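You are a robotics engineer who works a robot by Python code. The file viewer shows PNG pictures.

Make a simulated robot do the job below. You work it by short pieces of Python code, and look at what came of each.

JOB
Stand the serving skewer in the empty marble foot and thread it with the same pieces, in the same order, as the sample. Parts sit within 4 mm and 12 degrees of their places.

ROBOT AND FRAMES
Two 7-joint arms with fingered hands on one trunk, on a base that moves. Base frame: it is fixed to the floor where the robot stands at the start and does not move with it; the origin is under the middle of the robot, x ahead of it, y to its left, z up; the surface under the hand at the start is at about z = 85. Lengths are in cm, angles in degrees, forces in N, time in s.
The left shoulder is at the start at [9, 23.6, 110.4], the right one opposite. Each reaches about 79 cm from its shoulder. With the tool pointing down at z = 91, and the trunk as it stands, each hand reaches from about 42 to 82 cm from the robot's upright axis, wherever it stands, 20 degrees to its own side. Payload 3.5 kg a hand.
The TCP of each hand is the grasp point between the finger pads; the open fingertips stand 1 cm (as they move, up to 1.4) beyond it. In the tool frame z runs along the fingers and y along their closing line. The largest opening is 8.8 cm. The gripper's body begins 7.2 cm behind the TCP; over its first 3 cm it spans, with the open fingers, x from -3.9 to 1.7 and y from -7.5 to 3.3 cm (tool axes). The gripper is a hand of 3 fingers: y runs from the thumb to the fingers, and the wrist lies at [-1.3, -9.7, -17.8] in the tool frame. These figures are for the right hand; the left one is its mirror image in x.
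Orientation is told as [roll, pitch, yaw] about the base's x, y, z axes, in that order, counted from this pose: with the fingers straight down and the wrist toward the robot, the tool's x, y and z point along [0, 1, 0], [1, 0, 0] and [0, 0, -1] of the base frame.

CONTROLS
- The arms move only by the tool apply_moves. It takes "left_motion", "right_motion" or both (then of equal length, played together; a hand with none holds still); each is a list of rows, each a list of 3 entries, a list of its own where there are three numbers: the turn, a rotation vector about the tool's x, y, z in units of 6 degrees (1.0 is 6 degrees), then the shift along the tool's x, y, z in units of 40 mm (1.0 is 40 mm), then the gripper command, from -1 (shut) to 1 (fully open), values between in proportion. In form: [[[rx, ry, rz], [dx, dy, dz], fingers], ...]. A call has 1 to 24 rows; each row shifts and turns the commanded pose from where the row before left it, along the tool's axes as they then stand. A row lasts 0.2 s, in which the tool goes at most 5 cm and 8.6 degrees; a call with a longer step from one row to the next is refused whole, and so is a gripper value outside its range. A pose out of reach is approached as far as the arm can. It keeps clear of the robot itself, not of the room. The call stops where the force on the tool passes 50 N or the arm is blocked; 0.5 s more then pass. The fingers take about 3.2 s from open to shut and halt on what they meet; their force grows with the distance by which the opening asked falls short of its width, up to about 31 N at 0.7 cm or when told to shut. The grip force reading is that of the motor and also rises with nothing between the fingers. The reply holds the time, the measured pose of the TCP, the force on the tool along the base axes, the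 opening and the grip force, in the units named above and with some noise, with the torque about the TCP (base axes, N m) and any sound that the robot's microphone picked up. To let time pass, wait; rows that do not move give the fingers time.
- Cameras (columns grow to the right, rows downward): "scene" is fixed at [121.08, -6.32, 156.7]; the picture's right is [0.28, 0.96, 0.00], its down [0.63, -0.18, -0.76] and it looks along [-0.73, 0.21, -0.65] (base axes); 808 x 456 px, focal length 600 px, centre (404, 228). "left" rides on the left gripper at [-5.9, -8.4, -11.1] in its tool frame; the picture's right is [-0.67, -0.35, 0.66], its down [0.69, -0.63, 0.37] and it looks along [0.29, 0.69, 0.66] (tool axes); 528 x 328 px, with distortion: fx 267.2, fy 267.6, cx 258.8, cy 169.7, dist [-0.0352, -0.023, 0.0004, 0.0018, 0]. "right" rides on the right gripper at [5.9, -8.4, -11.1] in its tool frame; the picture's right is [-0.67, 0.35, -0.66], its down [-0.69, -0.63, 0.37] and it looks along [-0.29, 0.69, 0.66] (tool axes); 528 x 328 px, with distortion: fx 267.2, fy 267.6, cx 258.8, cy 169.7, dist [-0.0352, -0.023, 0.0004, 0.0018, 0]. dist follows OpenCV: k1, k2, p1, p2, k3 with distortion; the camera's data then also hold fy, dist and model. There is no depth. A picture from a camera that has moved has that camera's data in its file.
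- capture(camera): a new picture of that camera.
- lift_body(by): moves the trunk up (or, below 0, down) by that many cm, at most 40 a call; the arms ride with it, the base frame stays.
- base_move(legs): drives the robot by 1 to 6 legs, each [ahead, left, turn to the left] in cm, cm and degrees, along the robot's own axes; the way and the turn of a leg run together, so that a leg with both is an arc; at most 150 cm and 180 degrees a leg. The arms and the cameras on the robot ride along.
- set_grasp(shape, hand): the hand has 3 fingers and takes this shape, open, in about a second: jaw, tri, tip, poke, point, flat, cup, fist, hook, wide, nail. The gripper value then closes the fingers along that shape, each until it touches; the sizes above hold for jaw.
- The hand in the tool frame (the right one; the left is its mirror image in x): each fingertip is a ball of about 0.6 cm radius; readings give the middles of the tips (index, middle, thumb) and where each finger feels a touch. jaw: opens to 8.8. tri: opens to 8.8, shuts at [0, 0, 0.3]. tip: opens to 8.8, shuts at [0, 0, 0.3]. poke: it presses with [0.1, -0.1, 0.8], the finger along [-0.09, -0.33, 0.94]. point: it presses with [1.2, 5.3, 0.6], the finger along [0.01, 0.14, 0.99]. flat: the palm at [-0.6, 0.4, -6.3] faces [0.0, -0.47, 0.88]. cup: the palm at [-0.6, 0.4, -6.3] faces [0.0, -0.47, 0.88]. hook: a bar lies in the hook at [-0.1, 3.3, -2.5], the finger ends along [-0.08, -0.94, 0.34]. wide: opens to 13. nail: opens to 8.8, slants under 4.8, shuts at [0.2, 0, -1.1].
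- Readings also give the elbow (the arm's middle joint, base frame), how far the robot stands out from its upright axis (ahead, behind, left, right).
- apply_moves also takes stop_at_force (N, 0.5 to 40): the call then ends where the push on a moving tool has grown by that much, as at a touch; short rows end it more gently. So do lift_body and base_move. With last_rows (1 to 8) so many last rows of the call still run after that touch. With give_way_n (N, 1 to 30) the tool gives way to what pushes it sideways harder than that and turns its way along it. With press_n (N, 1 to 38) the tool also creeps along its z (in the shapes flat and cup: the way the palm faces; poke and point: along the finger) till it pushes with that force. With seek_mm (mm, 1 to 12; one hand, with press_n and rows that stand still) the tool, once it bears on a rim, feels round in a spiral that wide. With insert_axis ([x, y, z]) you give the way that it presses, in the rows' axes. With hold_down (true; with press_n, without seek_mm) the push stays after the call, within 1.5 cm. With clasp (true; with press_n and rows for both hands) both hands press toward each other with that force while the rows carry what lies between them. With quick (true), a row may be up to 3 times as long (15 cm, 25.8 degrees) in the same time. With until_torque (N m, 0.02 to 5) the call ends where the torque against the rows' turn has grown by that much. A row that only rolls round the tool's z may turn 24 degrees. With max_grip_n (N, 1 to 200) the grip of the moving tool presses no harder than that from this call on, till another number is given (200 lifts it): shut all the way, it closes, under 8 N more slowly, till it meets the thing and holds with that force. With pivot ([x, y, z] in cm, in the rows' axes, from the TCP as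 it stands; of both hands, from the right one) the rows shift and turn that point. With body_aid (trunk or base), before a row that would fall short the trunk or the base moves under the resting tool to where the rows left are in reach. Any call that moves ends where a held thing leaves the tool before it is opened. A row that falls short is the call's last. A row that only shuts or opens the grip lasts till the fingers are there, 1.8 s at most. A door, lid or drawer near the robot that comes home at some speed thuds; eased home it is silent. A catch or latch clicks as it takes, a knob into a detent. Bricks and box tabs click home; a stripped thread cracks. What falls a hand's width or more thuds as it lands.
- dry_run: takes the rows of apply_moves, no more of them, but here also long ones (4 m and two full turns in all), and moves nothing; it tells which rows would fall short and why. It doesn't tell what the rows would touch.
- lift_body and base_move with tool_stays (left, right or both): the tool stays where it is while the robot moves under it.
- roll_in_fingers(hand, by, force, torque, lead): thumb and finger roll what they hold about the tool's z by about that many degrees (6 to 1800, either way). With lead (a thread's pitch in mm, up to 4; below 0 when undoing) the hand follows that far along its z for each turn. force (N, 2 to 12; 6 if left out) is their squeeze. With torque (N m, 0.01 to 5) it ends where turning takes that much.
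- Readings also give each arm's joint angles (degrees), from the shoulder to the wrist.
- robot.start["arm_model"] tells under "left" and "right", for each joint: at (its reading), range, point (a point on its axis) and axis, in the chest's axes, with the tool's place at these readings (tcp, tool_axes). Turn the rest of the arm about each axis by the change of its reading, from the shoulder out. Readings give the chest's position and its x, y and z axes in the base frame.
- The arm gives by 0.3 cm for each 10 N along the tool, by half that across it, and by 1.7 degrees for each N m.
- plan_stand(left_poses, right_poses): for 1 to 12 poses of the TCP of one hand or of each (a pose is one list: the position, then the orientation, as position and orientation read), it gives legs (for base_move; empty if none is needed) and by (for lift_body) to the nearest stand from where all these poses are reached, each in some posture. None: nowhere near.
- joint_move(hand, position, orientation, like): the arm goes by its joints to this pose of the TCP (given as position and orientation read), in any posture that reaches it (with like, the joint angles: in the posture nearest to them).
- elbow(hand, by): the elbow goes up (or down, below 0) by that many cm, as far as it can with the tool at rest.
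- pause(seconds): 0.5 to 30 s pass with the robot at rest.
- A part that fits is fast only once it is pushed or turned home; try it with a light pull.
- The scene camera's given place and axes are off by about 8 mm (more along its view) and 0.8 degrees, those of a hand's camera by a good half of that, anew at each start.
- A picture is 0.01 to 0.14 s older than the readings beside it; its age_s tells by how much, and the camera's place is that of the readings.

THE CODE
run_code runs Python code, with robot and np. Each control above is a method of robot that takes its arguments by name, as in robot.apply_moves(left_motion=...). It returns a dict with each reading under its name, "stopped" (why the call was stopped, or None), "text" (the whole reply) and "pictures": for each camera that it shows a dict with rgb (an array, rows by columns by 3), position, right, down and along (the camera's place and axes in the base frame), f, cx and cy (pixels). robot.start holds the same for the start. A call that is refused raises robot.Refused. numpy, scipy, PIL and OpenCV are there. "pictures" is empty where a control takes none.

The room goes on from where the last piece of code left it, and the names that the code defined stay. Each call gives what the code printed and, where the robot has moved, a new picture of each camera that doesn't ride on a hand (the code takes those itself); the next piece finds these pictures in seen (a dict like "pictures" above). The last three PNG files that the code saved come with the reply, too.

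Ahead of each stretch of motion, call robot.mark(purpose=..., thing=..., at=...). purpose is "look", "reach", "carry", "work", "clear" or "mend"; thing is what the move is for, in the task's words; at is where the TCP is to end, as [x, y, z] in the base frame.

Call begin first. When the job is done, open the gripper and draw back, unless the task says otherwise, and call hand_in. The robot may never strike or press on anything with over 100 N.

Request:
begin()

```text
The code runs in /workdir/runs/start0.
time_s: 0.0
left_position: [43.4, 35.54, 117.56]
left_orientation: [0.0, 0.0, 0.2]
left_ft_force: [0.4, 0.4, -0.4]
left_ft_torque: [0.01, 0.0, -0.01]
left_grip_width: 8.75
left_finger_force: 0.0
left_shape: jaw
left_fingertips: [[-0.52, 4.88, 0.25], [0.88, 5.04, 0.3], [0.01, -4.97, 0.07]]
left_joint angles: [72.2, 103.2, -17.4, 112.4, 135.1, -111.6, 73.8]
left_elbow: [14.62, 51.7, 119.94]
right_position: [43.44, -6.23, 117.48]
right_orientation: [0.0, 0.1, 0.0]
right_ft_force: [-0.6, 0.4, 0.2]
right_ft_torque: [-0.01, 0.02, 0.0]
right_grip_width: 8.76
right_finger_force: 0.1
right_shape: jaw
right_fingertips: [[0.51, 4.89, 0.16], [-0.88, 4.94, 0.29], [-0.02, -4.98, 0.16]]
right_joint angles: [138.8, 61.3, -79.8, 113.6, -117.0, 107.2, -131.2]
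right_elbow: [28.34, -35.57, 132.0]
trunk travel left (down, up): [-18.1, 27.4]
robot x, y, heading: [0.09, 0.11, -0.2]
stands out: [49.9, 23.0, 58.8, 41.4]
chest position: [3.28, 0.09, 110.09]
chest axes: [[0.9799, -0.0002, -0.1993], [0.0, 1.0, -0.001], [0.1993, 0.001, 0.9799]]
at 0 s; pictures: scene
```

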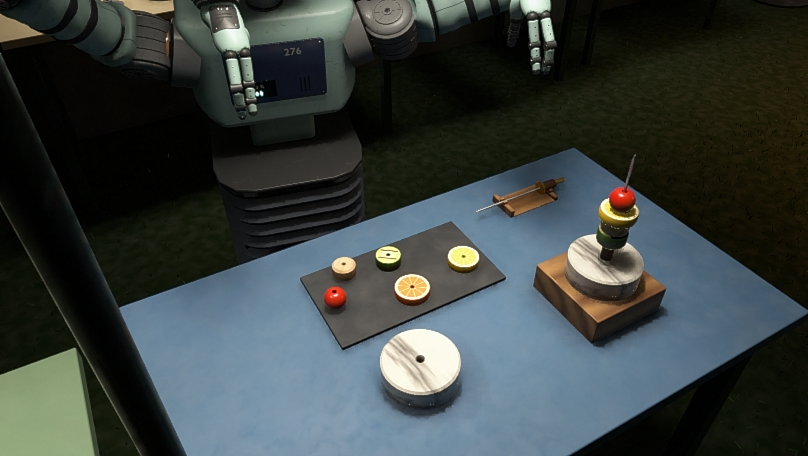

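```python
from PIL import Image
import cv2
print(robot.start.keys())
def save(p,name,scale=1,crop=None):
    a=p['rgb'] if isinstance(p,dict) else p
    if crop: a=a[crop[1]:crop[3],crop[0]:crop[2]]
    im=Image.fromarray(np.asarray(a).astype(np.uint8))
    if scale!=1: im=im.resize((int(im.width*scale),int(im.height*scale)),Image.BICUBIC)
    im.save(name)
r=robot.capture(camera='scene'); print(r.keys()); S0=r['pictures']['scene']
print({k:v for k,v in S0.items() if k!='rgb'})
L0=robot.capture(camera='left')['pictures']['left']
R0=robot.capture(camera='right')['pictures']['right']
print({k:v for k,v in L0.items() if k!='rgb'})
save(S0,'a.png',5,(520,130,700,350))
save(L0,'b.png',2);save(R0,'c.png',2)
print(robot.start['arm_model'])
```

```text
dict_keys(['stopped', 'text', 'time_s', 'left_position', 'left_orientation', 'left_ft_force', 'left_ft_torque', 'left_grip_width', 'left_finger_force', 'left_shape', 'left_fingertips', 'left_joint angles', 'left_elbow', 'right_position', 'right_orientation', 'right_ft_force', 'right_ft_torque', 'right_grip_width', 'right_finger_force', 'right_shape', 'right_fingertips', 'right_joint angles', 'right_elbow', 'trunk travel left (down, up)', 'robot x, y, heading', 'stands out', 'chest position', 'chest axes', 'pictures', 'arm_model'])
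dict_keys(['stopped', 'text', 'taken', 'pictures'])
{'position': array([121.08,  -6.32, 156.7 ]), 'right': array([0.2781, 0.9606, 0.    ]), 'down': array([ 0.6252, -0.181 , -0.7592]), 'along': array([-0.7292,  0.2111, -0.6509]), 'f': 600.0, 'cx': 404.0, 'cy': 228.0, 'age_s': 0.11}
{'position': array([ 34.95,  29.66, 128.73]), 'right': array([-0.3486, -0.6719, -0.6535]), 'down': array([-0.6312,  0.6836, -0.3664]), 'along': array([ 0.6929,  0.2848, -0.6624]), 'f': 267.2, 'cx': 258.8, 'cy': 169.7, 'fy': 267.6, 'dist': array([-0.0352, -0.023 ,  0.0004,  0.0018,  0.    ]), 'model': 'radial', 'age_s': 0.102}
{'left': {'at': [72.19, 103.17, -17.44, 112.44, 135.14, -111.58, 73.85], 'range': [[-66.0, 170.0], [-23.0, 147.0], [-147.0, 147.0], [2.0, 144.0], [-164.0, 164.0], [-164.0, 164.0], [-172.0, 172.0]], 'point': [[3.65, 17.19, 0.09], [5.54, 23.52, 1.42], [6.14, 32.18, 3.91], [9.18, 51.64, 11.96], [14.62, 48.35, 19.14], [24.45, 36.52, 31.03], [28.57, 36.53, 27.4]], 'axis': [[0.0011, -0.955, -0.2965], [0.3032, -0.2822, 0.9102], [-0.0657, -0.9591, -0.2755], [0.816, 0.1073, -0.568], [-0.5057, 0.6084, -0.6117], [-0.9248, -0.2419, -0.2937], [-0.7504, -0.0014, 0.661]], 'slides': [False, False, False, False, False, False, False], 'tcp': [37.52, 35.28, 15.57], 'tool_axes': [[-0.0013, 1.0, 0.0007], [0.9795, 0.0011, 0.2015], [0.2015, 0.0009, -0.9795]]}, 'right': {'at': [138.81, 61.3, -79.77, 113.61, -116.97, 107.22, -131.16], 'range': [[-66.0, 170.0], [-23.0, 147.0], [-147.0, 147.0], [2.0, 144.0], [-164.0, 164.0], [-164.0, 164.0], [-172.0, 172.0]], 'point': [[3.66, -17.41, 0.05], [4.96, -23.12, 3.39], [9.22, -27.69, 9.92], [20.06, -35.87, 26.3], [22.59, -27.14, 29.35], [24.56, -7.85, 30.8], [28.68, -7.84, 27.16]], 'axis': [[-0.0007, -0.9556, 0.2946], [0.7544, -0.1938, -0.6272], [0.4709, -0.5059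, 0.7227], [-0.8236, 0.0415, 0.5656], [0.1011, 0.9921, 0.0744], [-0.0567, 0.5713, -0.8188], [0.7498, 0.0017, -0.6617]], 'slides': [False, False, False, False, False, False, False], 'tcp': [37.61, -6.55, 15.32], 'tool_axes': [[-0.0007, 1.0, 0.0017], [0.9797, 0.0003, 0.2006], [0.2006, 0.0018, -0.9797]]}}
at 0 s; pictures: a.png, b.png, c.png
```

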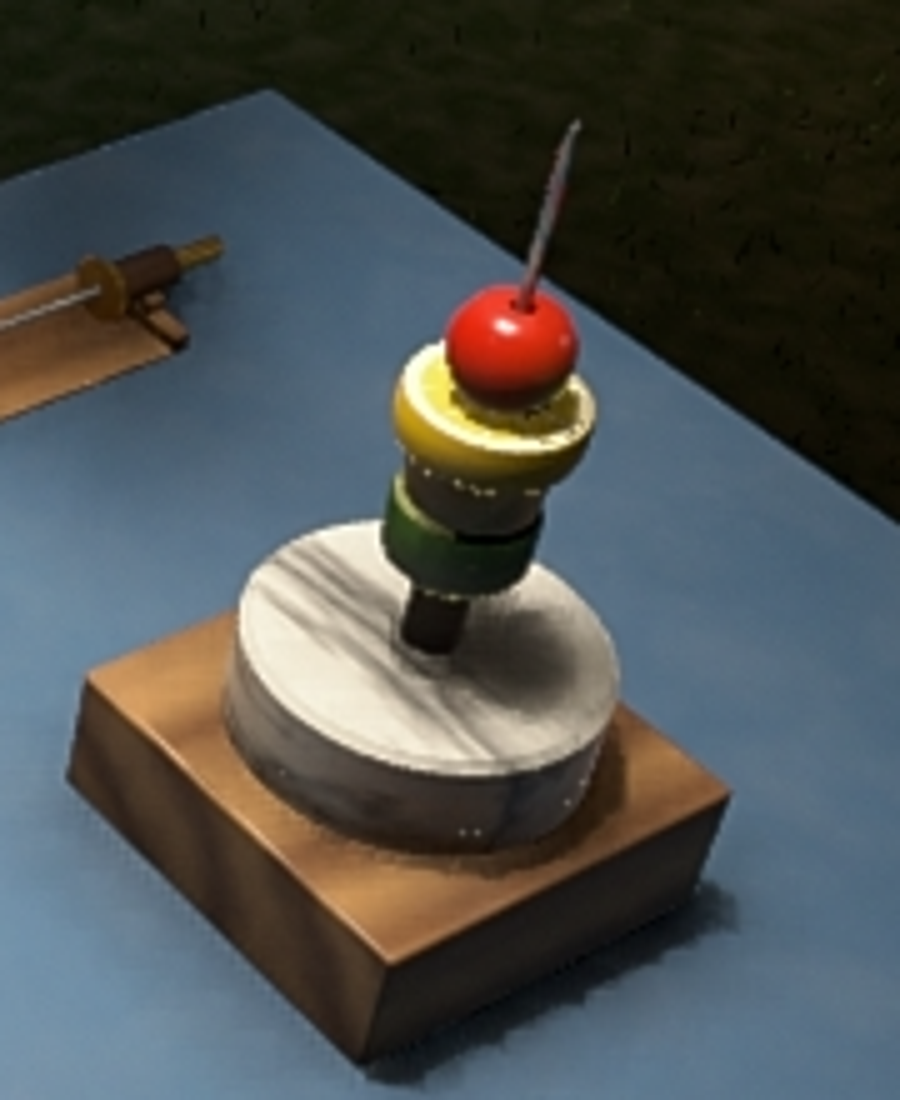

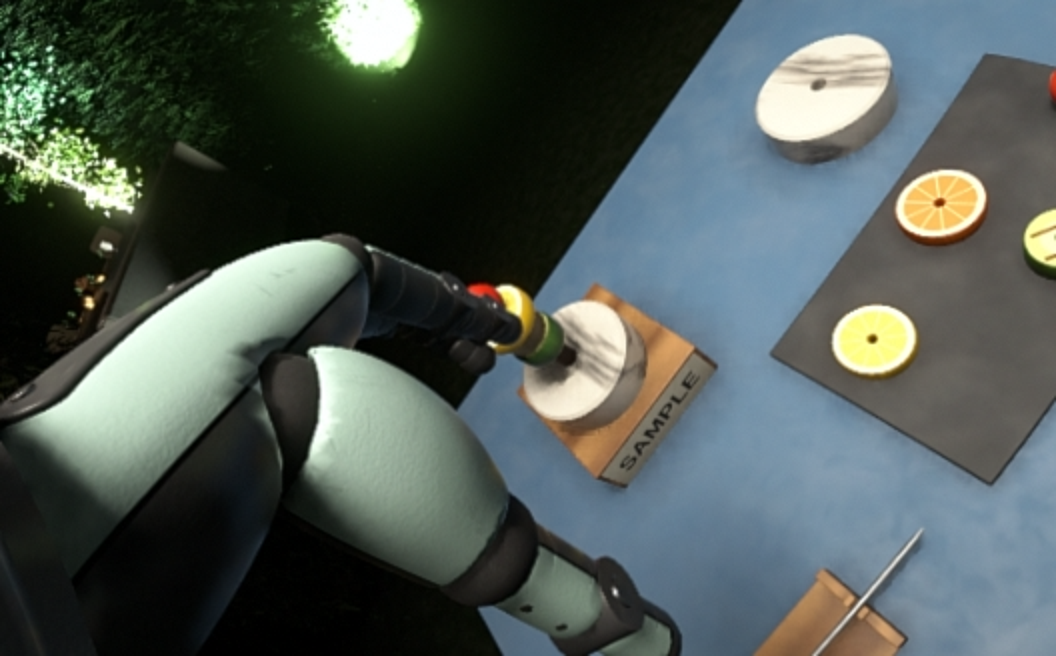

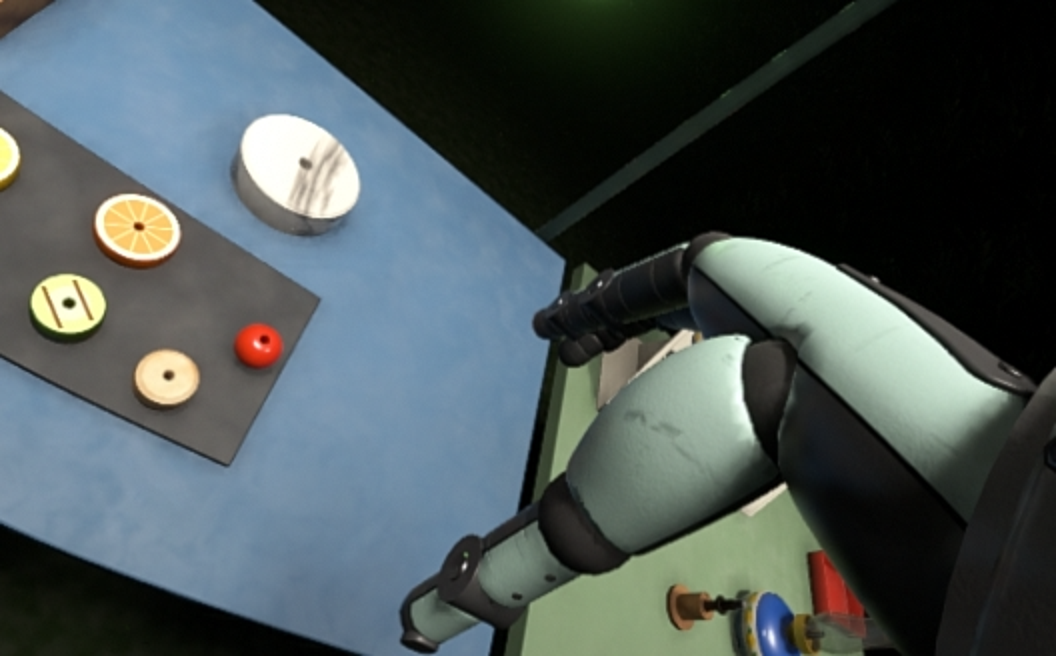

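```python
def cap(cam,n=6):
    ps=[robot.capture(camera=cam)['pictures'][cam] for _ in range(n)]
    p=dict(ps[-1]); p['rgb']=np.mean([q['rgb'].astype(float) for q in ps],0)
    return p
S0=cap('scene',10);L0=cap('left',10);R0=cap('right',10)
def zoom(p,name,crop,scale,gamma=1.0,grid=10):
    from PIL import ImageDraw
    a=p['rgb'][crop[1]:crop[3],crop[0]:crop[2]]
    a=255*(np.clip(a,0,255)/255)**gamma
    im=Image.fromarray(a.astype(np.uint8)).resize((a.shape[1]*scale,a.shape[0]*scale),Image.BICUBIC)
    d=ImageDraw.Draw(im)
    if grid:
        for x in range((crop[0]//grid+1)*grid,crop[2],grid):
            X=(x-crop[0]+.5)*scale; d.line([X,0,X,8],fill='white'); d.text((X+2,8),str(x),fill='white')
        for y in range((crop[1]//grid+1)*grid,crop[3],grid):
            Y=(y-crop[1]+.5)*scale; d.line([0,Y,8,Y],fill='white'); d.text((10,Y-4),str(y),fill='white')
    im.save(name); return im
zoom(S0,'a.png',(465,160,585,230),10,0.7)
zoom(S0,'b.png',(290,210,520,420),5,0.8)
zoom(L0,'c.png',(215,120,375,260),7,0.7)
```

```text
at 0 s; pictures: a.png, b.png, c.png
```

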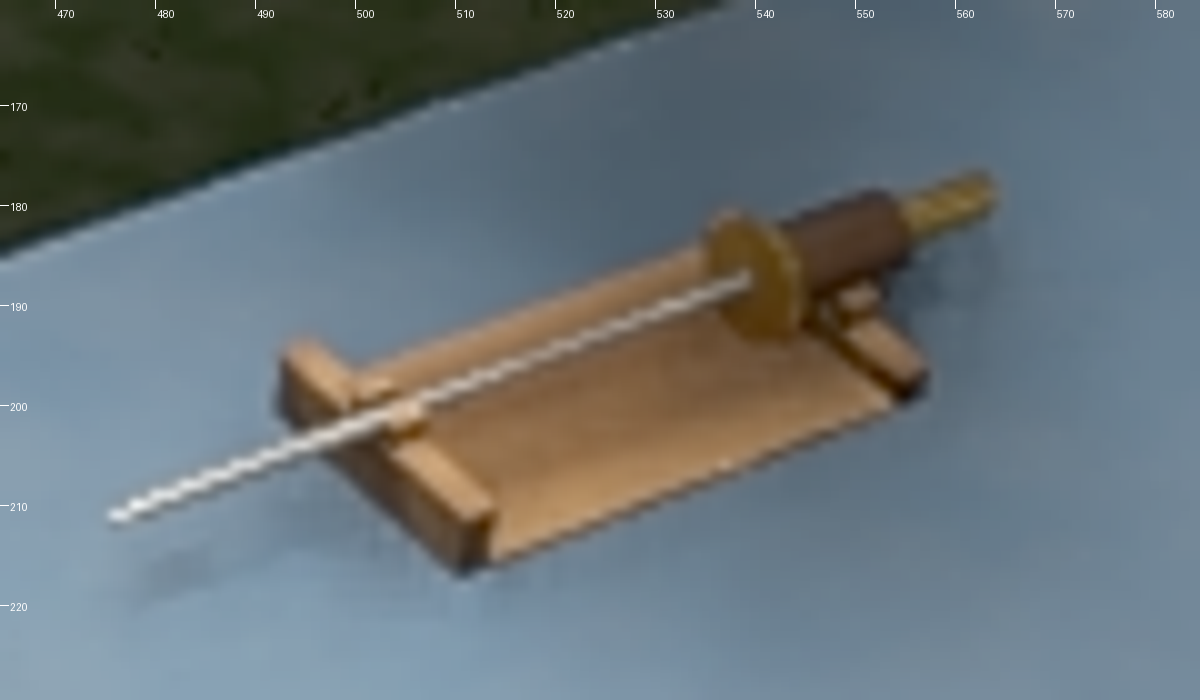

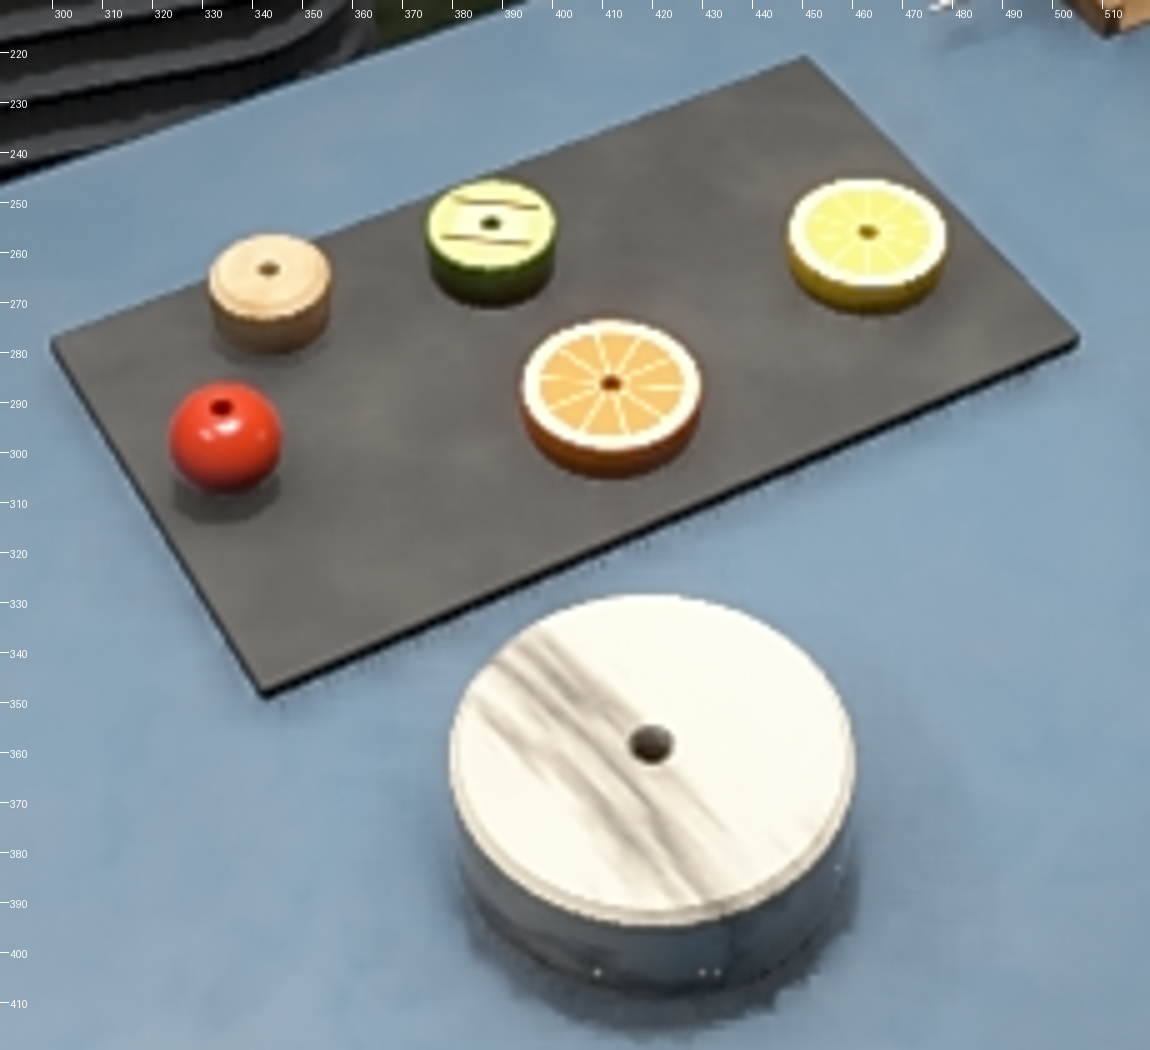

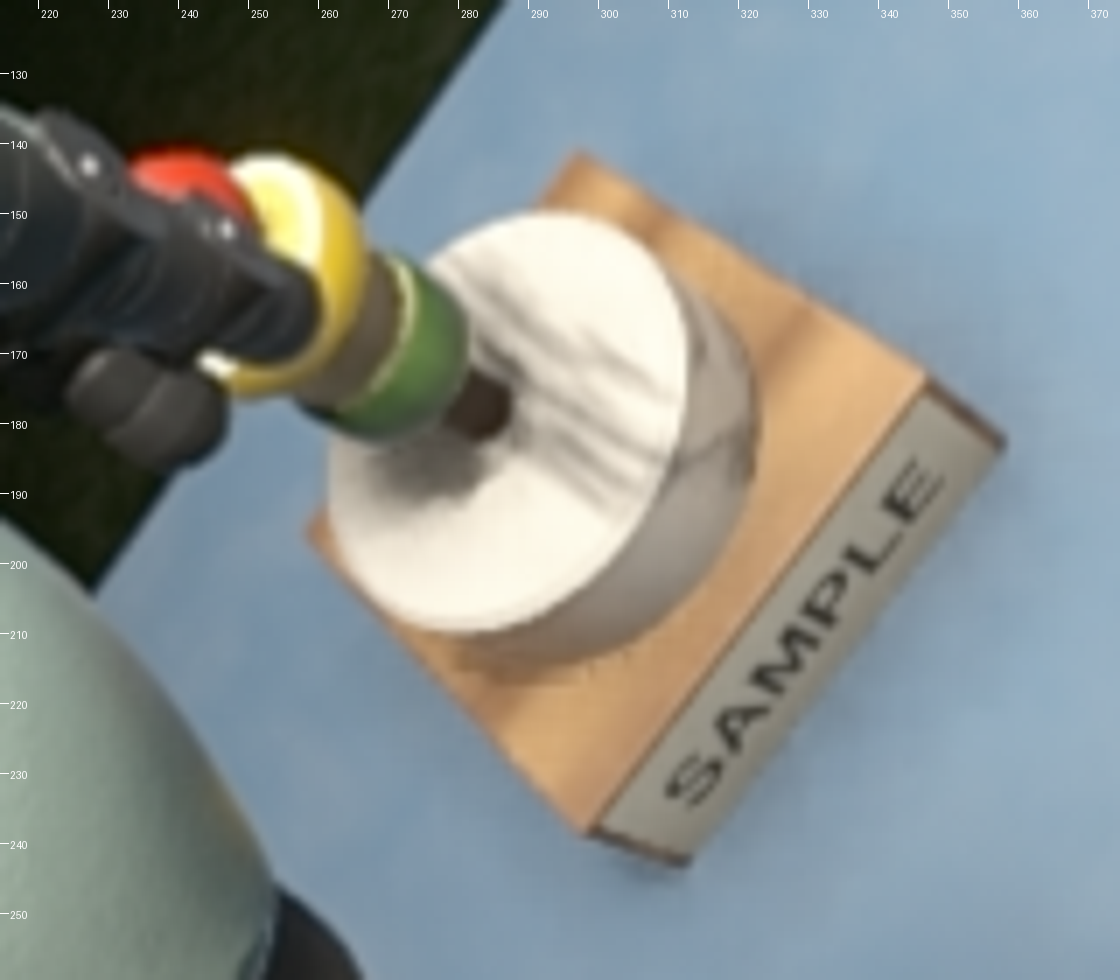

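```python
zoom(L0,'a.png',(365,5,528,250),5,1.0)
zoom(R0,'b.png',(0,40,200,245),6,1.0)
zoom(L0,'c.png',(365,250,480,328),9,1.0)
```

```text
at 0 s; pictures: a.png, b.png, c.png
```

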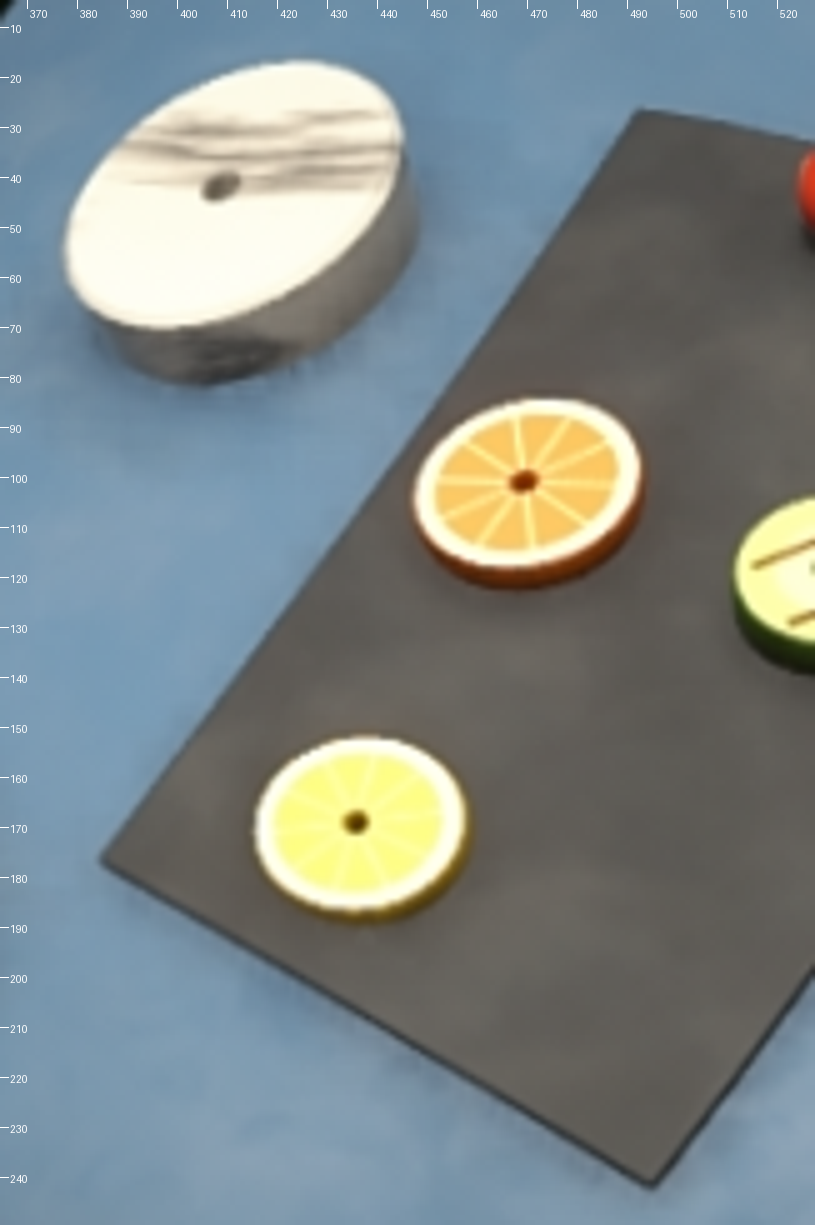

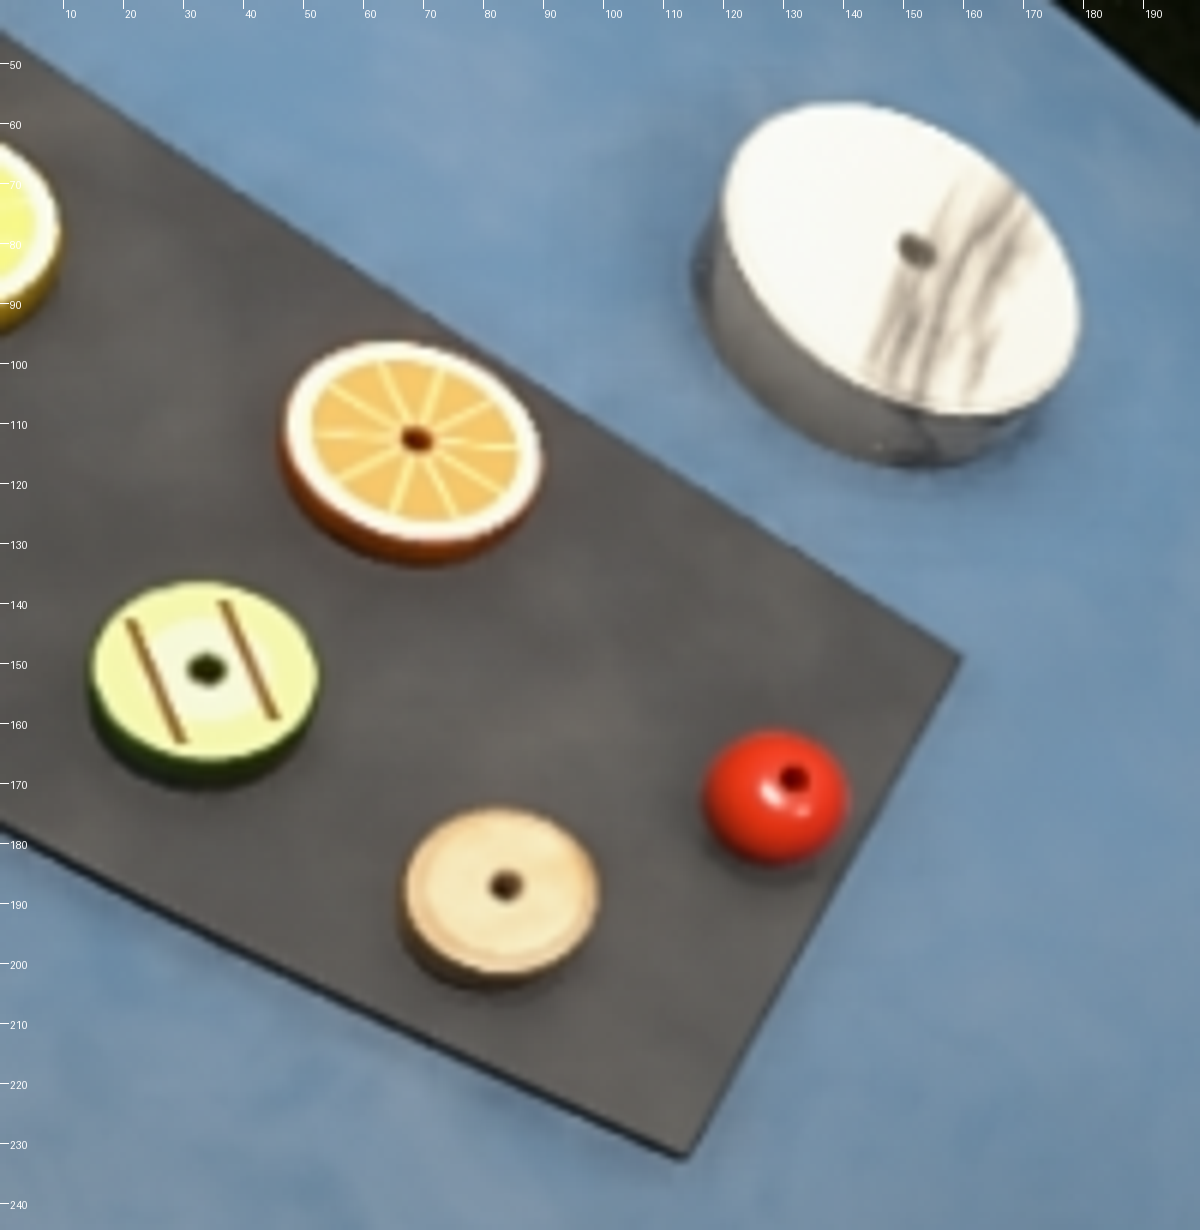

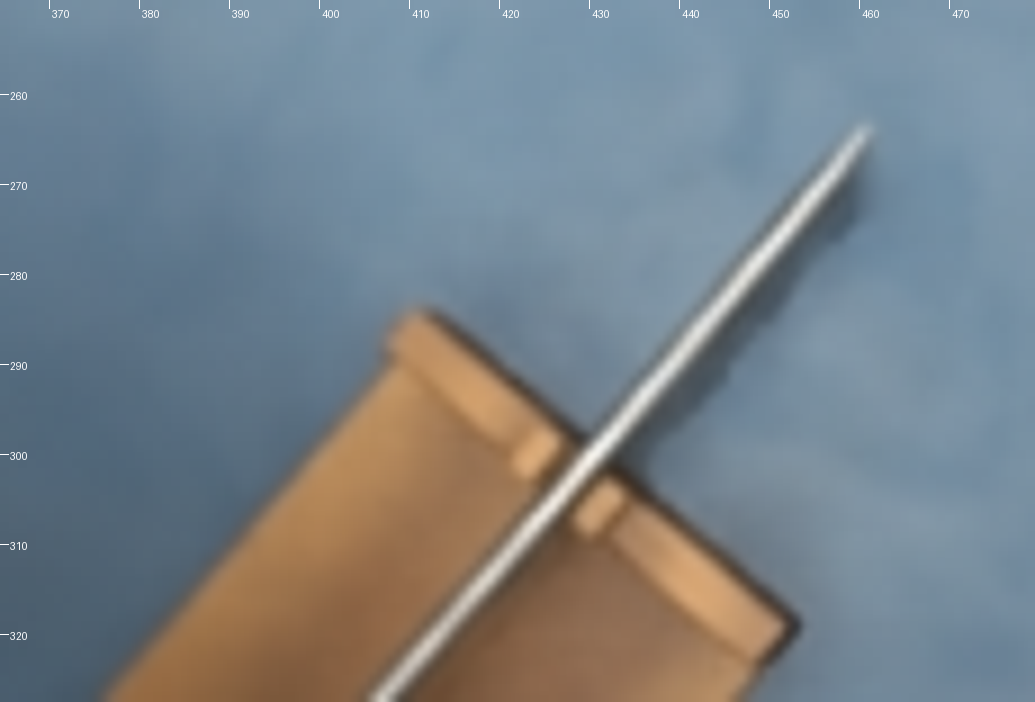

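```python
from scipy.spatial.transform import Rotation as Rot
from scipy.optimize import least_squares
np.set_printoptions(precision=2,suppress=True,linewidth=160)
CORR={'scene':np.zeros(6),'left':np.zeros(6),'right':np.zeros(6)}
S0['cam']='scene';L0['cam']='left';R0['cam']='right'
def cap(cam,n=6):
    ps=[robot.capture(camera=cam)['pictures'][cam] for _ in range(n)]
    p=dict(ps[-1]); p['rgb']=np.mean([q['rgb'].astype(float) for q in ps],0); p['cam']=cam
    for k in ['position','right','down','along']: p[k]=np.mean([q[k] for q in ps],0)
    return p
def campose(p,corr=None):
    c=(corr or CORR)[p['cam']]
    M=np.array([p['right'],p['down'],p['along']],float).T
    u,_,vt=np.linalg.svd(M);M=u@vt
    return np.array(p['position'])+M@c[:3], M@Rot.from_rotvec(np.radians(c[3:])).as_matrix()
def proj(p,X,corr=None):
    o,M=campose(p,corr); q=(np.asarray(X,float)-o)@M
    x=q[...,0]/q[...,2];y=q[...,1]/q[...,2]
    if 'dist' in p:
        k1,k2,p1,p2,k3=p['dist'];r2=x*x+y*y;g=1+k1*r2+k2*r2*r2
        x,y=x*g+2*p1*x*y+p2*(r2+2*x*x),y*g+p1*(r2+2*y*y)+2*p2*x*y
    return np.stack([p['cx']+p['f']*x,p['cy']+p.get('fy',p['f'])*y],-1)
def ray(p,uv,corr=None):
    o,M=campose(p,corr)
    K=np.array([[p['f'],0,p['cx']],[0,p.get('fy',p['f']),p['cy']],[0,0,1.]])
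    xy=cv2.undistortPointsIter(np.array([[uv]],float),K,np.array(p.get('dist',np.zeros(5)),float),None,None,(3,50,1e-9))[0,0]
    d=M@np.array([*xy,1]);return o,d/np.linalg.norm(d)
def onz(p,uv,z):
    o,d=ray(p,uv);return o+d*(z-o[2])/d[2]
def tri(obs):
    A=np.zeros((3,3));b=np.zeros(3)
    for p,uv in obs:
        o,d=ray(p,uv);P=np.eye(3)-np.outer(d,d);A+=P;b+=P@o
    return np.linalg.solve(A,b)
OBS={}
def add(p,**k):
    for n,uv in k.items(): OBS.setdefault(n,[]).append((p,np.array(uv,float)))
add(S0,foot=(419.8,358.3),orange=(411.7,286.1),lemon=(463.1,255.9),zuc=(387.6,254.0),mush=(343.3,263.3),tom=(333.8,290.9),A=(299.7,277.7),B=(342.3,347.7),C=(505.3,276.7),D=(450.5,220.5),tip=(475.3,211.3))
add(L0,foot=(408.7,41.7),orange=(469.2,100.8),lemon=(435.7,168.9),B=(491.9,26.1),C=(384.3,176.3),D=(494.9,241.7),tip=(461.2,263.3))
add(R0,foot=(152.25,81.25),orange=(68.9,112.7),zuc=(33.9,151.0),mush=(83.8,187.2),tom=(131.8,169.2),B=(160,148.8),A=(113.7,232))
EXTRA=[lambda P,c: [(P[k][2]-P['A'][2])/0.03 for k in 'BCD']]
def BA(verbose=True):
    global CORR,PT
    names=[n for n in OBS if len(OBS[n])>1]
    x0=np.concatenate([CORR[c] for c in CORR]+[tri(OBS[n]) for n in names])
    def un(x): return {c:x[6*i:6*i+6] for i,c in enumerate(CORR)},{n:x[18+3*i:21+3*i] for i,n in enumerate(names)}
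    def f(x):
        c,P=un(x);r=[]
        for n in names:
            for p,uv in OBS[n]: r+=list((proj(p,P[n],c)-uv)/0.35)
        r+=list(c['scene']/[.5,.5,.9,.5,.5,.5])+list(c['left']/[.3,.3,.4,.3,.3,.3])+list(c['right']/[.3,.3,.4,.3,.3,.3])
        for e in EXTRA: r+=list(np.ravel(e(P,c)))
        return np.array(r)
    s=least_squares(f,x0,loss='soft_l1',f_scale=2);CORR,PT=un(s.x)
    sd=np.sqrt(np.diag(np.linalg.inv(s.jac.T@s.jac)));cs,Ps=un(sd)
    if verbose:
        for c in CORR: print(c,CORR[c],cs[c])
        for n in names: print(n,PT[n],Ps[n],[round(float(np.linalg.norm(proj(p,PT[n])-uv)),2) for p,uv in OBS[n]])
for n in OBS: print(n,tri(OBS[n]))
BA()
zoom(L0,'a.png',(200,120,360,328),5,0.6)
zoom(R0,'b.png',(180,120,340,328),5,0.6)
zoom(S0,'c.png',(200,0,580,130),4,0.7)
```

```text
foot [72.3   9.84 89.14]
orange [57.13 13.2  87.35]
lemon [52.56 23.55 86.95]
zuc [49.57 11.5  87.8 ]
mush [50.06  3.81 88.14]
tom [56.49  1.07 88.93]
A [48.7  -3.46 85.52]
B [64.78  0.18 85.82]
C [57.77 29.26 85.35]
D [41.16 25.41 85.21]
tip [41.27 30.2  86.37]
scene [ 0.18 -0.09  0.05  0.21 -0.3   0.15] [0.38 0.42 0.71 0.23 0.2  0.21]
left [-0.03 -0.1   0.38 -0.09 -0.17  0.16] [0.25 0.27 0.32 0.23 0.25 0.22]
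right [ 0.01  0.17 -0.29 -0.21 -0.03 -0.11] [0.25 0.27 0.3  0.24 0.25 0.24]
foot [72.02  9.88 89.2 ] [0.37 0.25 0.45] [0.14, 0.05, 0.12]
orange [56.89 13.22 87.5 ] [0.31 0.24 0.46] [0.18, 0.26, 0.21]
lemon [52.46 23.56 87.44] [0.3  0.26 0.47] [0.05, 0.04]
zuc [49.08 11.28 88.06] [0.29 0.24 0.47] [0.05, 0.04]
mush [49.56  3.61 88.41] [0.29 0.25 0.46] [0.18, 0.14]
tom [55.97  0.88 89.14] [0.31 0.26 0.45] [0.08, 0.08]
A [48.19 -3.65 85.84] [0.3  0.28 0.48] [0.21, 0.13]
B [64.54  0.21 85.85] [0.34 0.27 0.48] [0.1, 0.26, 0.11]
C [57.62 29.21 85.84] [0.32 0.28 0.48] [0.03, 0.02]
D [41.23 25.36 85.84] [0.3  0.27 0.48] [0.09, 0.06]
tip [41.35 30.08 87.04] [0.3  0.28 0.5 ] [0.13, 0.08]
at 0 s; pictures: a.png, b.png, c.png
```

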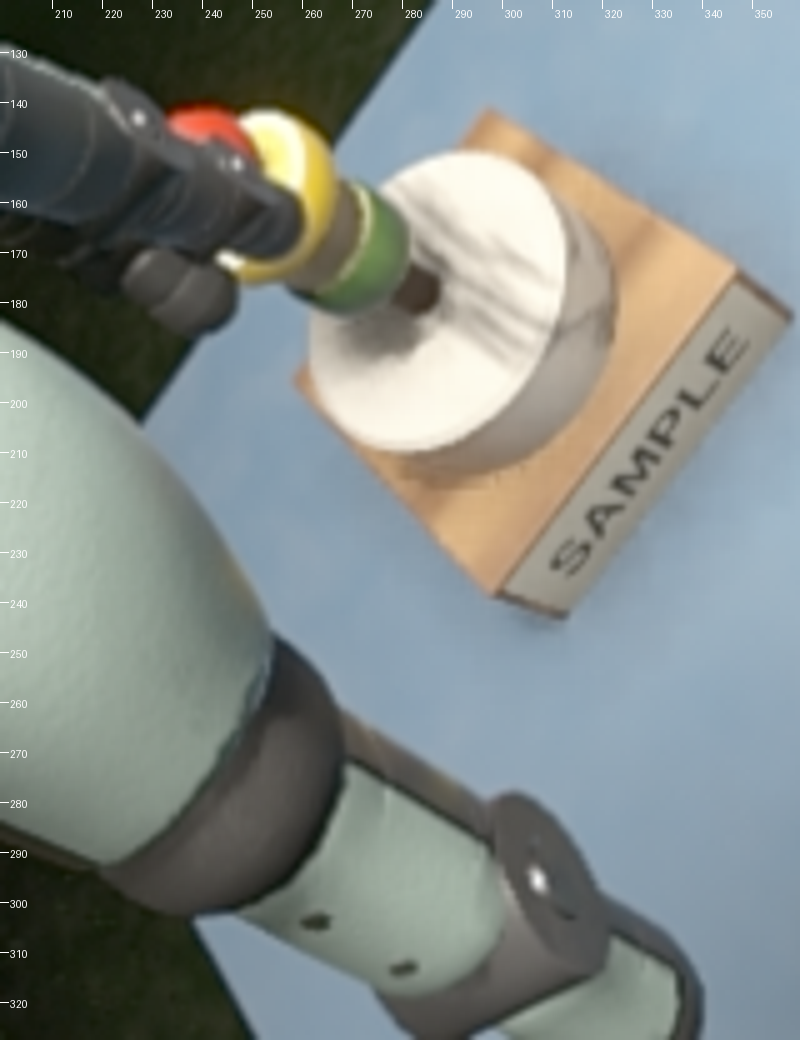

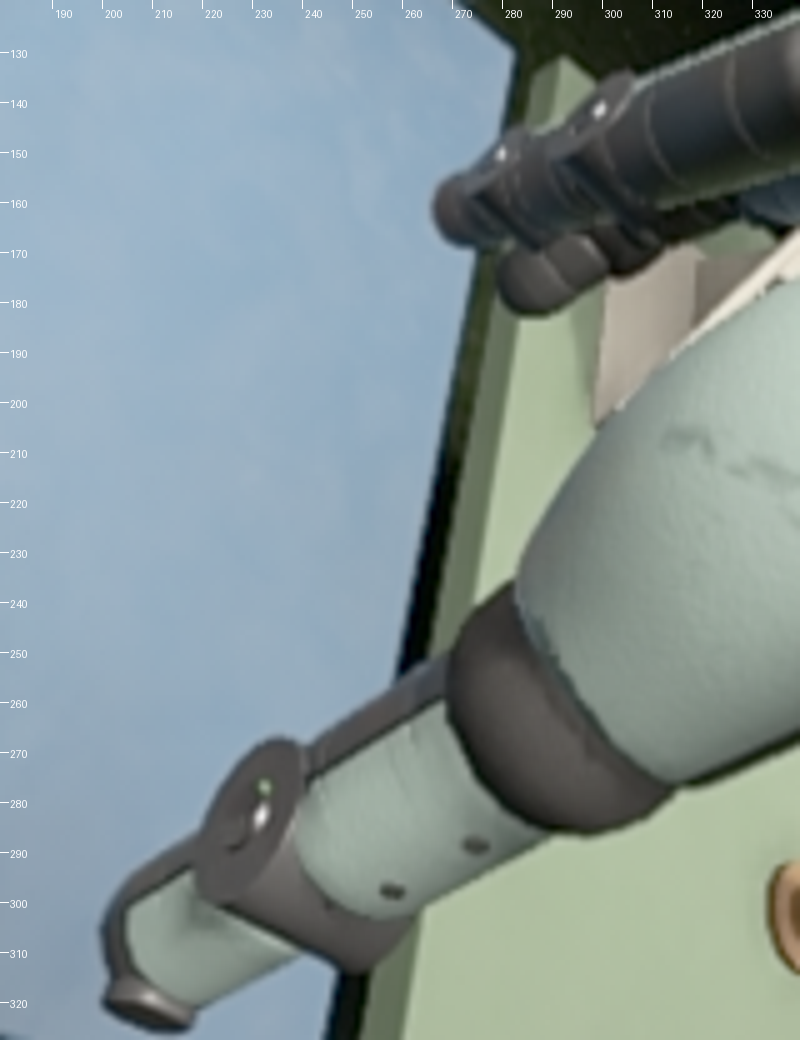

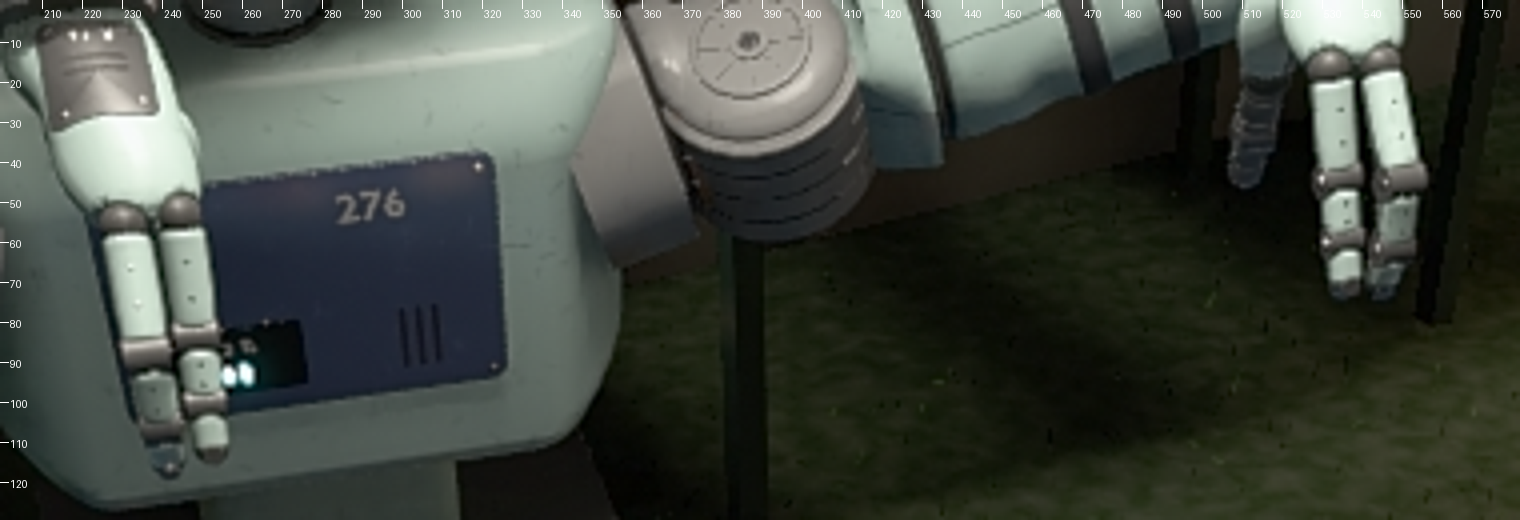

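```python
from PIL import ImageDraw
R00=np.array([[0,1,0],[1,0,0],[0,0,-1.]]).T
def o2R(o): return Rot.from_euler('xyz',o,degrees=True).as_matrix()@R00
def R2o(R): return Rot.from_matrix(R@R00.T).as_euler('xyz',degrees=True)
def pose(r,h): return np.array(r[h+'_position'],float),o2R(r[h+'_orientation'])
def tipsW(r,h):
    p,R=pose(r,h);return p+np.array(r[h+'_fingertips'])@R.T
def over(p,name,crop,scale,gamma=0.7,balls=(),pts=(),lines=()):
    im=zoom(p,name,crop,scale,gamma);d=ImageDraw.Draw(im)
    T=lambda uv:(np.asarray(uv)-crop[:2]+.5)*scale
    o,M=campose(p)
    for X,r in balls:
        v=X-o;v/=np.linalg.norm(v);a=np.cross(v,[0.1,0.2,1]);a/=np.linalg.norm(a);b=np.cross(v,a)
        t=np.linspace(0,2*np.pi,40)[:,None]
        d.line([tuple(q) for q in T(proj(p,X+r*(np.cos(t)*a+np.sin(t)*b)))],fill='red')
    for X in pts:
        u,v=T(proj(p,X));d.line([u-5,v,u+5,v],fill='magenta');d.line([u,v-5,u,v+5],fill='magenta')
    for L in lines: d.line([tuple(q) for q in T(proj(p,np.array(L)))],fill='cyan')
    im.save(name);return im
def hcat(ims,name):
    W=sum(i.width for i in ims);H=max(i.height for i in ims);o=Image.new('RGB',(W,H));x=0
    for i in ims:o.paste(i,(x,0));x+=i.width
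    o.save(name)
st=robot.start
tl,tr=tipsW(st,'left'),tipsW(st,'right')
print(proj(L0,tl),proj(R0,tr),proj(S0,tl),proj(S0,tr))
hcat([over(L0,'t.png',(215,140,275,200),10,balls=[(x,.6) for x in tl]),over(R0,'t.png',(255,140,315,200),10,balls=[(x,.6) for x in tr]),over(R0,'t.png',(185,280,235,328),10,balls=[(x,.6) for x in tr])],'a.png')
hcat([over(S0,'t.png',(225,85,270,130),14,balls=[(x,.6) for x in tr]),over(S0,'t.png',(500,30,560,80),14,balls=[(x,.6) for x in tl])],'b.png')
```

```text
[[248.14 162.62]
 [234.63 175.55]
 [312.51 312.25]] [[268.97 156.92]
 [280.83 170.96]
 [204.89 298.14]] [[539.19  71.9 ]
 [548.38  71.44]
 [514.66  43.5 ]] [[255.99 111.99]
 [245.46 114.56]
 [245.68  79.37]]
at 0 s; pictures: a.png, t.png, b.png
```

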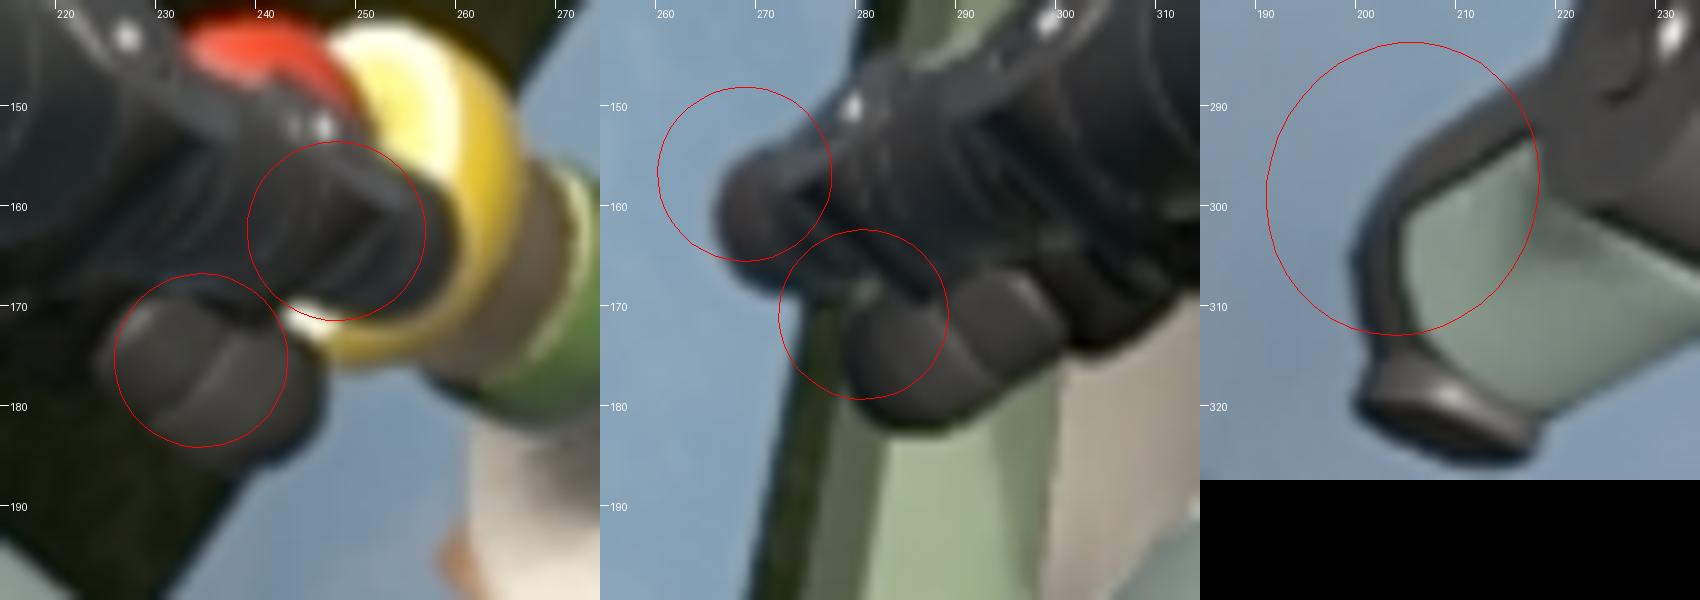

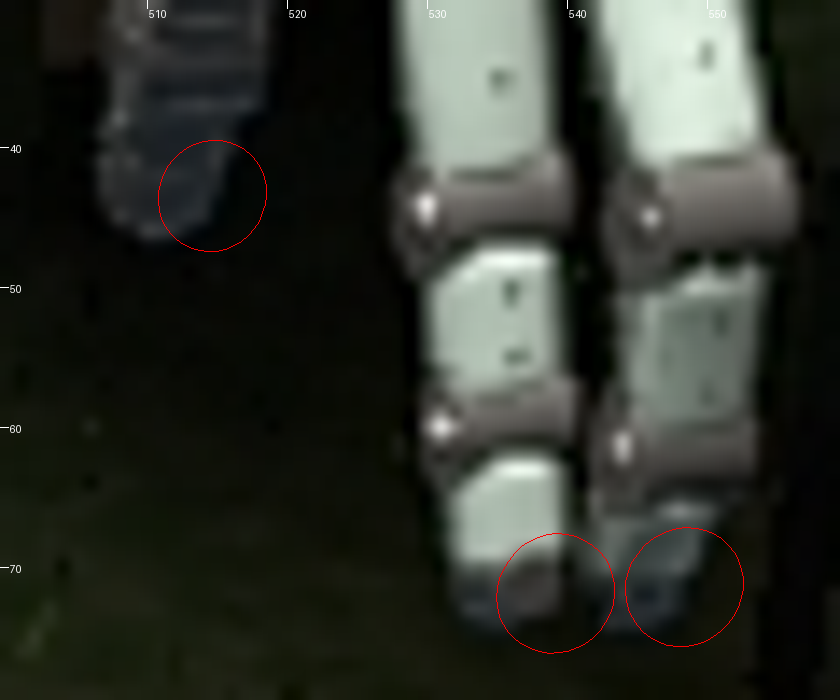

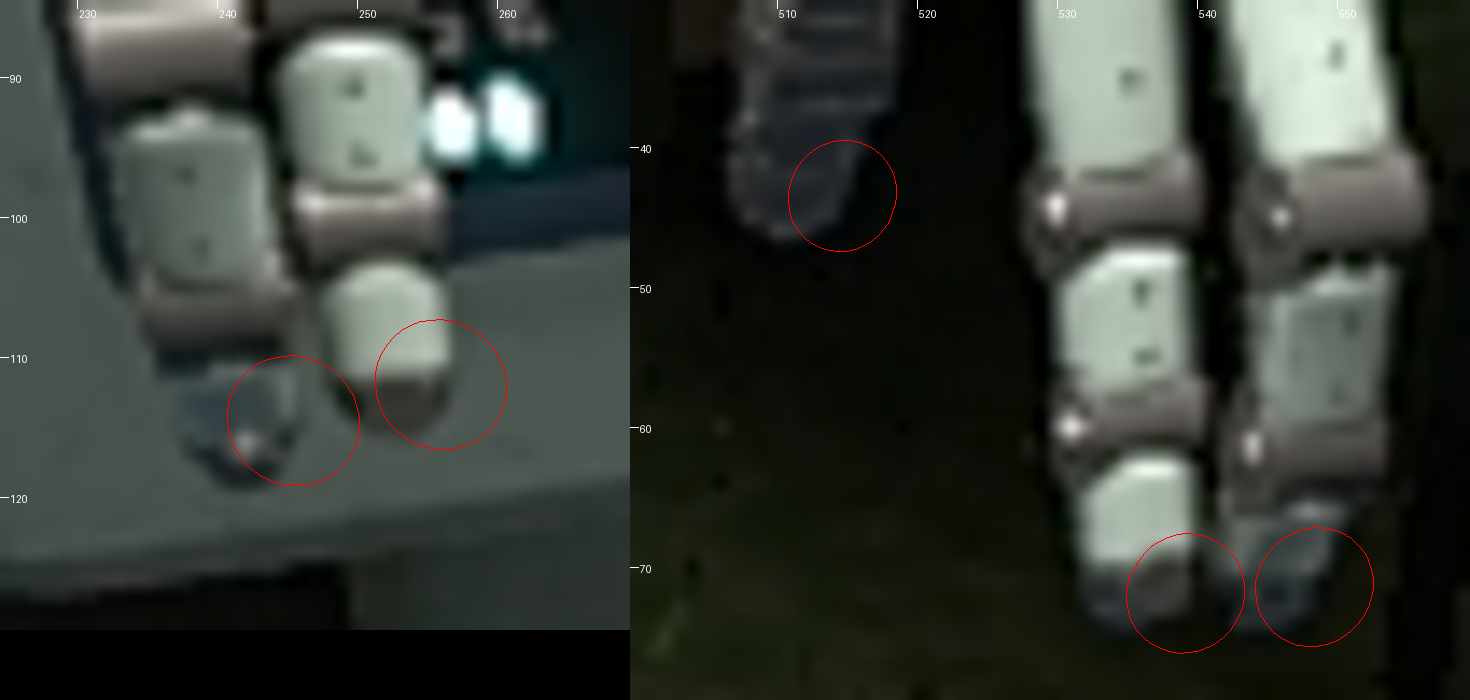

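```python
KNOWN=[(S0,tr[0],(252.3,111.3),.8),(S0,tr[1],(241.3,114.7),.8),(S0,tl[0],(535.3,70.8),.8),(S0,tl[1],(545,70.8),.8),(S0,tl[2],(510.4,42.8),.8),
(L0,tl[0],(252.8,164.2),2),(L0,tl[1],(239.5,178.7),2),(R0,tr[0],(273.5,161),2),(R0,tr[1],(286,175.5),2)]
EXTRA.append(lambda P,c:[(proj(p,X,c)-uv)/s for p,X,uv,s in KNOWN])
BA()
zoom(S0,'a.png',(525,145,680,350),6,0.6)
for n,uv in dict(tip=(475.3,211.3),guard=(539.5,186.8),gripend=(554,181.8),tangend=(563,178.5)).items():
    print(n,onz(S0,uv,PT['tip'][2]))
```

```text
scene [ 0.51 -0.02  0.07  0.2  -0.21  0.32] [0.32 0.31 0.23 0.21 0.19 0.12]
left [-0.32 -0.21  0.65 -0.09 -0.29  0.44] [0.13 0.11 0.22 0.21 0.25 0.19]
right [-0.28 -0.11 -0.16 -0.13  0.02  0.14] [0.13 0.12 0.19 0.22 0.23 0.19]
foot [72.24 10.23 89.24] [0.14 0.09 0.16] [0.14, 0.02, 0.18]
orange [57.15 13.6  87.54] [0.13 0.08 0.16] [0.14, 0.19, 0.15]
lemon [52.79 23.93 87.48] [0.13 0.09 0.16] [0.1, 0.07]
zuc [49.34 11.69 88.09] [0.14 0.08 0.17] [0.13, 0.09]
mush [49.79  4.03 88.44] [0.14 0.08 0.16] [0.23, 0.18]
tom [56.18  1.3  89.16] [0.13 0.08 0.15] [0.06, 0.06]
A [48.41 -3.19 85.88] [0.15 0.09 0.16] [0.21, 0.15]
B [64.74  0.61 85.89] [0.14 0.09 0.16] [0.02, 0.15, 0.13]
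C [57.96 29.56 85.88] [0.13 0.11 0.16] [0.05, 0.05]
D [41.57 25.77 85.88] [0.15 0.1  0.16] [0.04, 0.02]
tip [41.71 30.47 87.08] [0.15 0.1  0.19] [0.18, 0.11]
tip [41.72 30.5  87.08]
guard [38.2  45.21 87.08]
gripend [37.51 48.65 87.08]
tangend [37.02 50.86 87.08]
at 0 s; pictures: a.png
```

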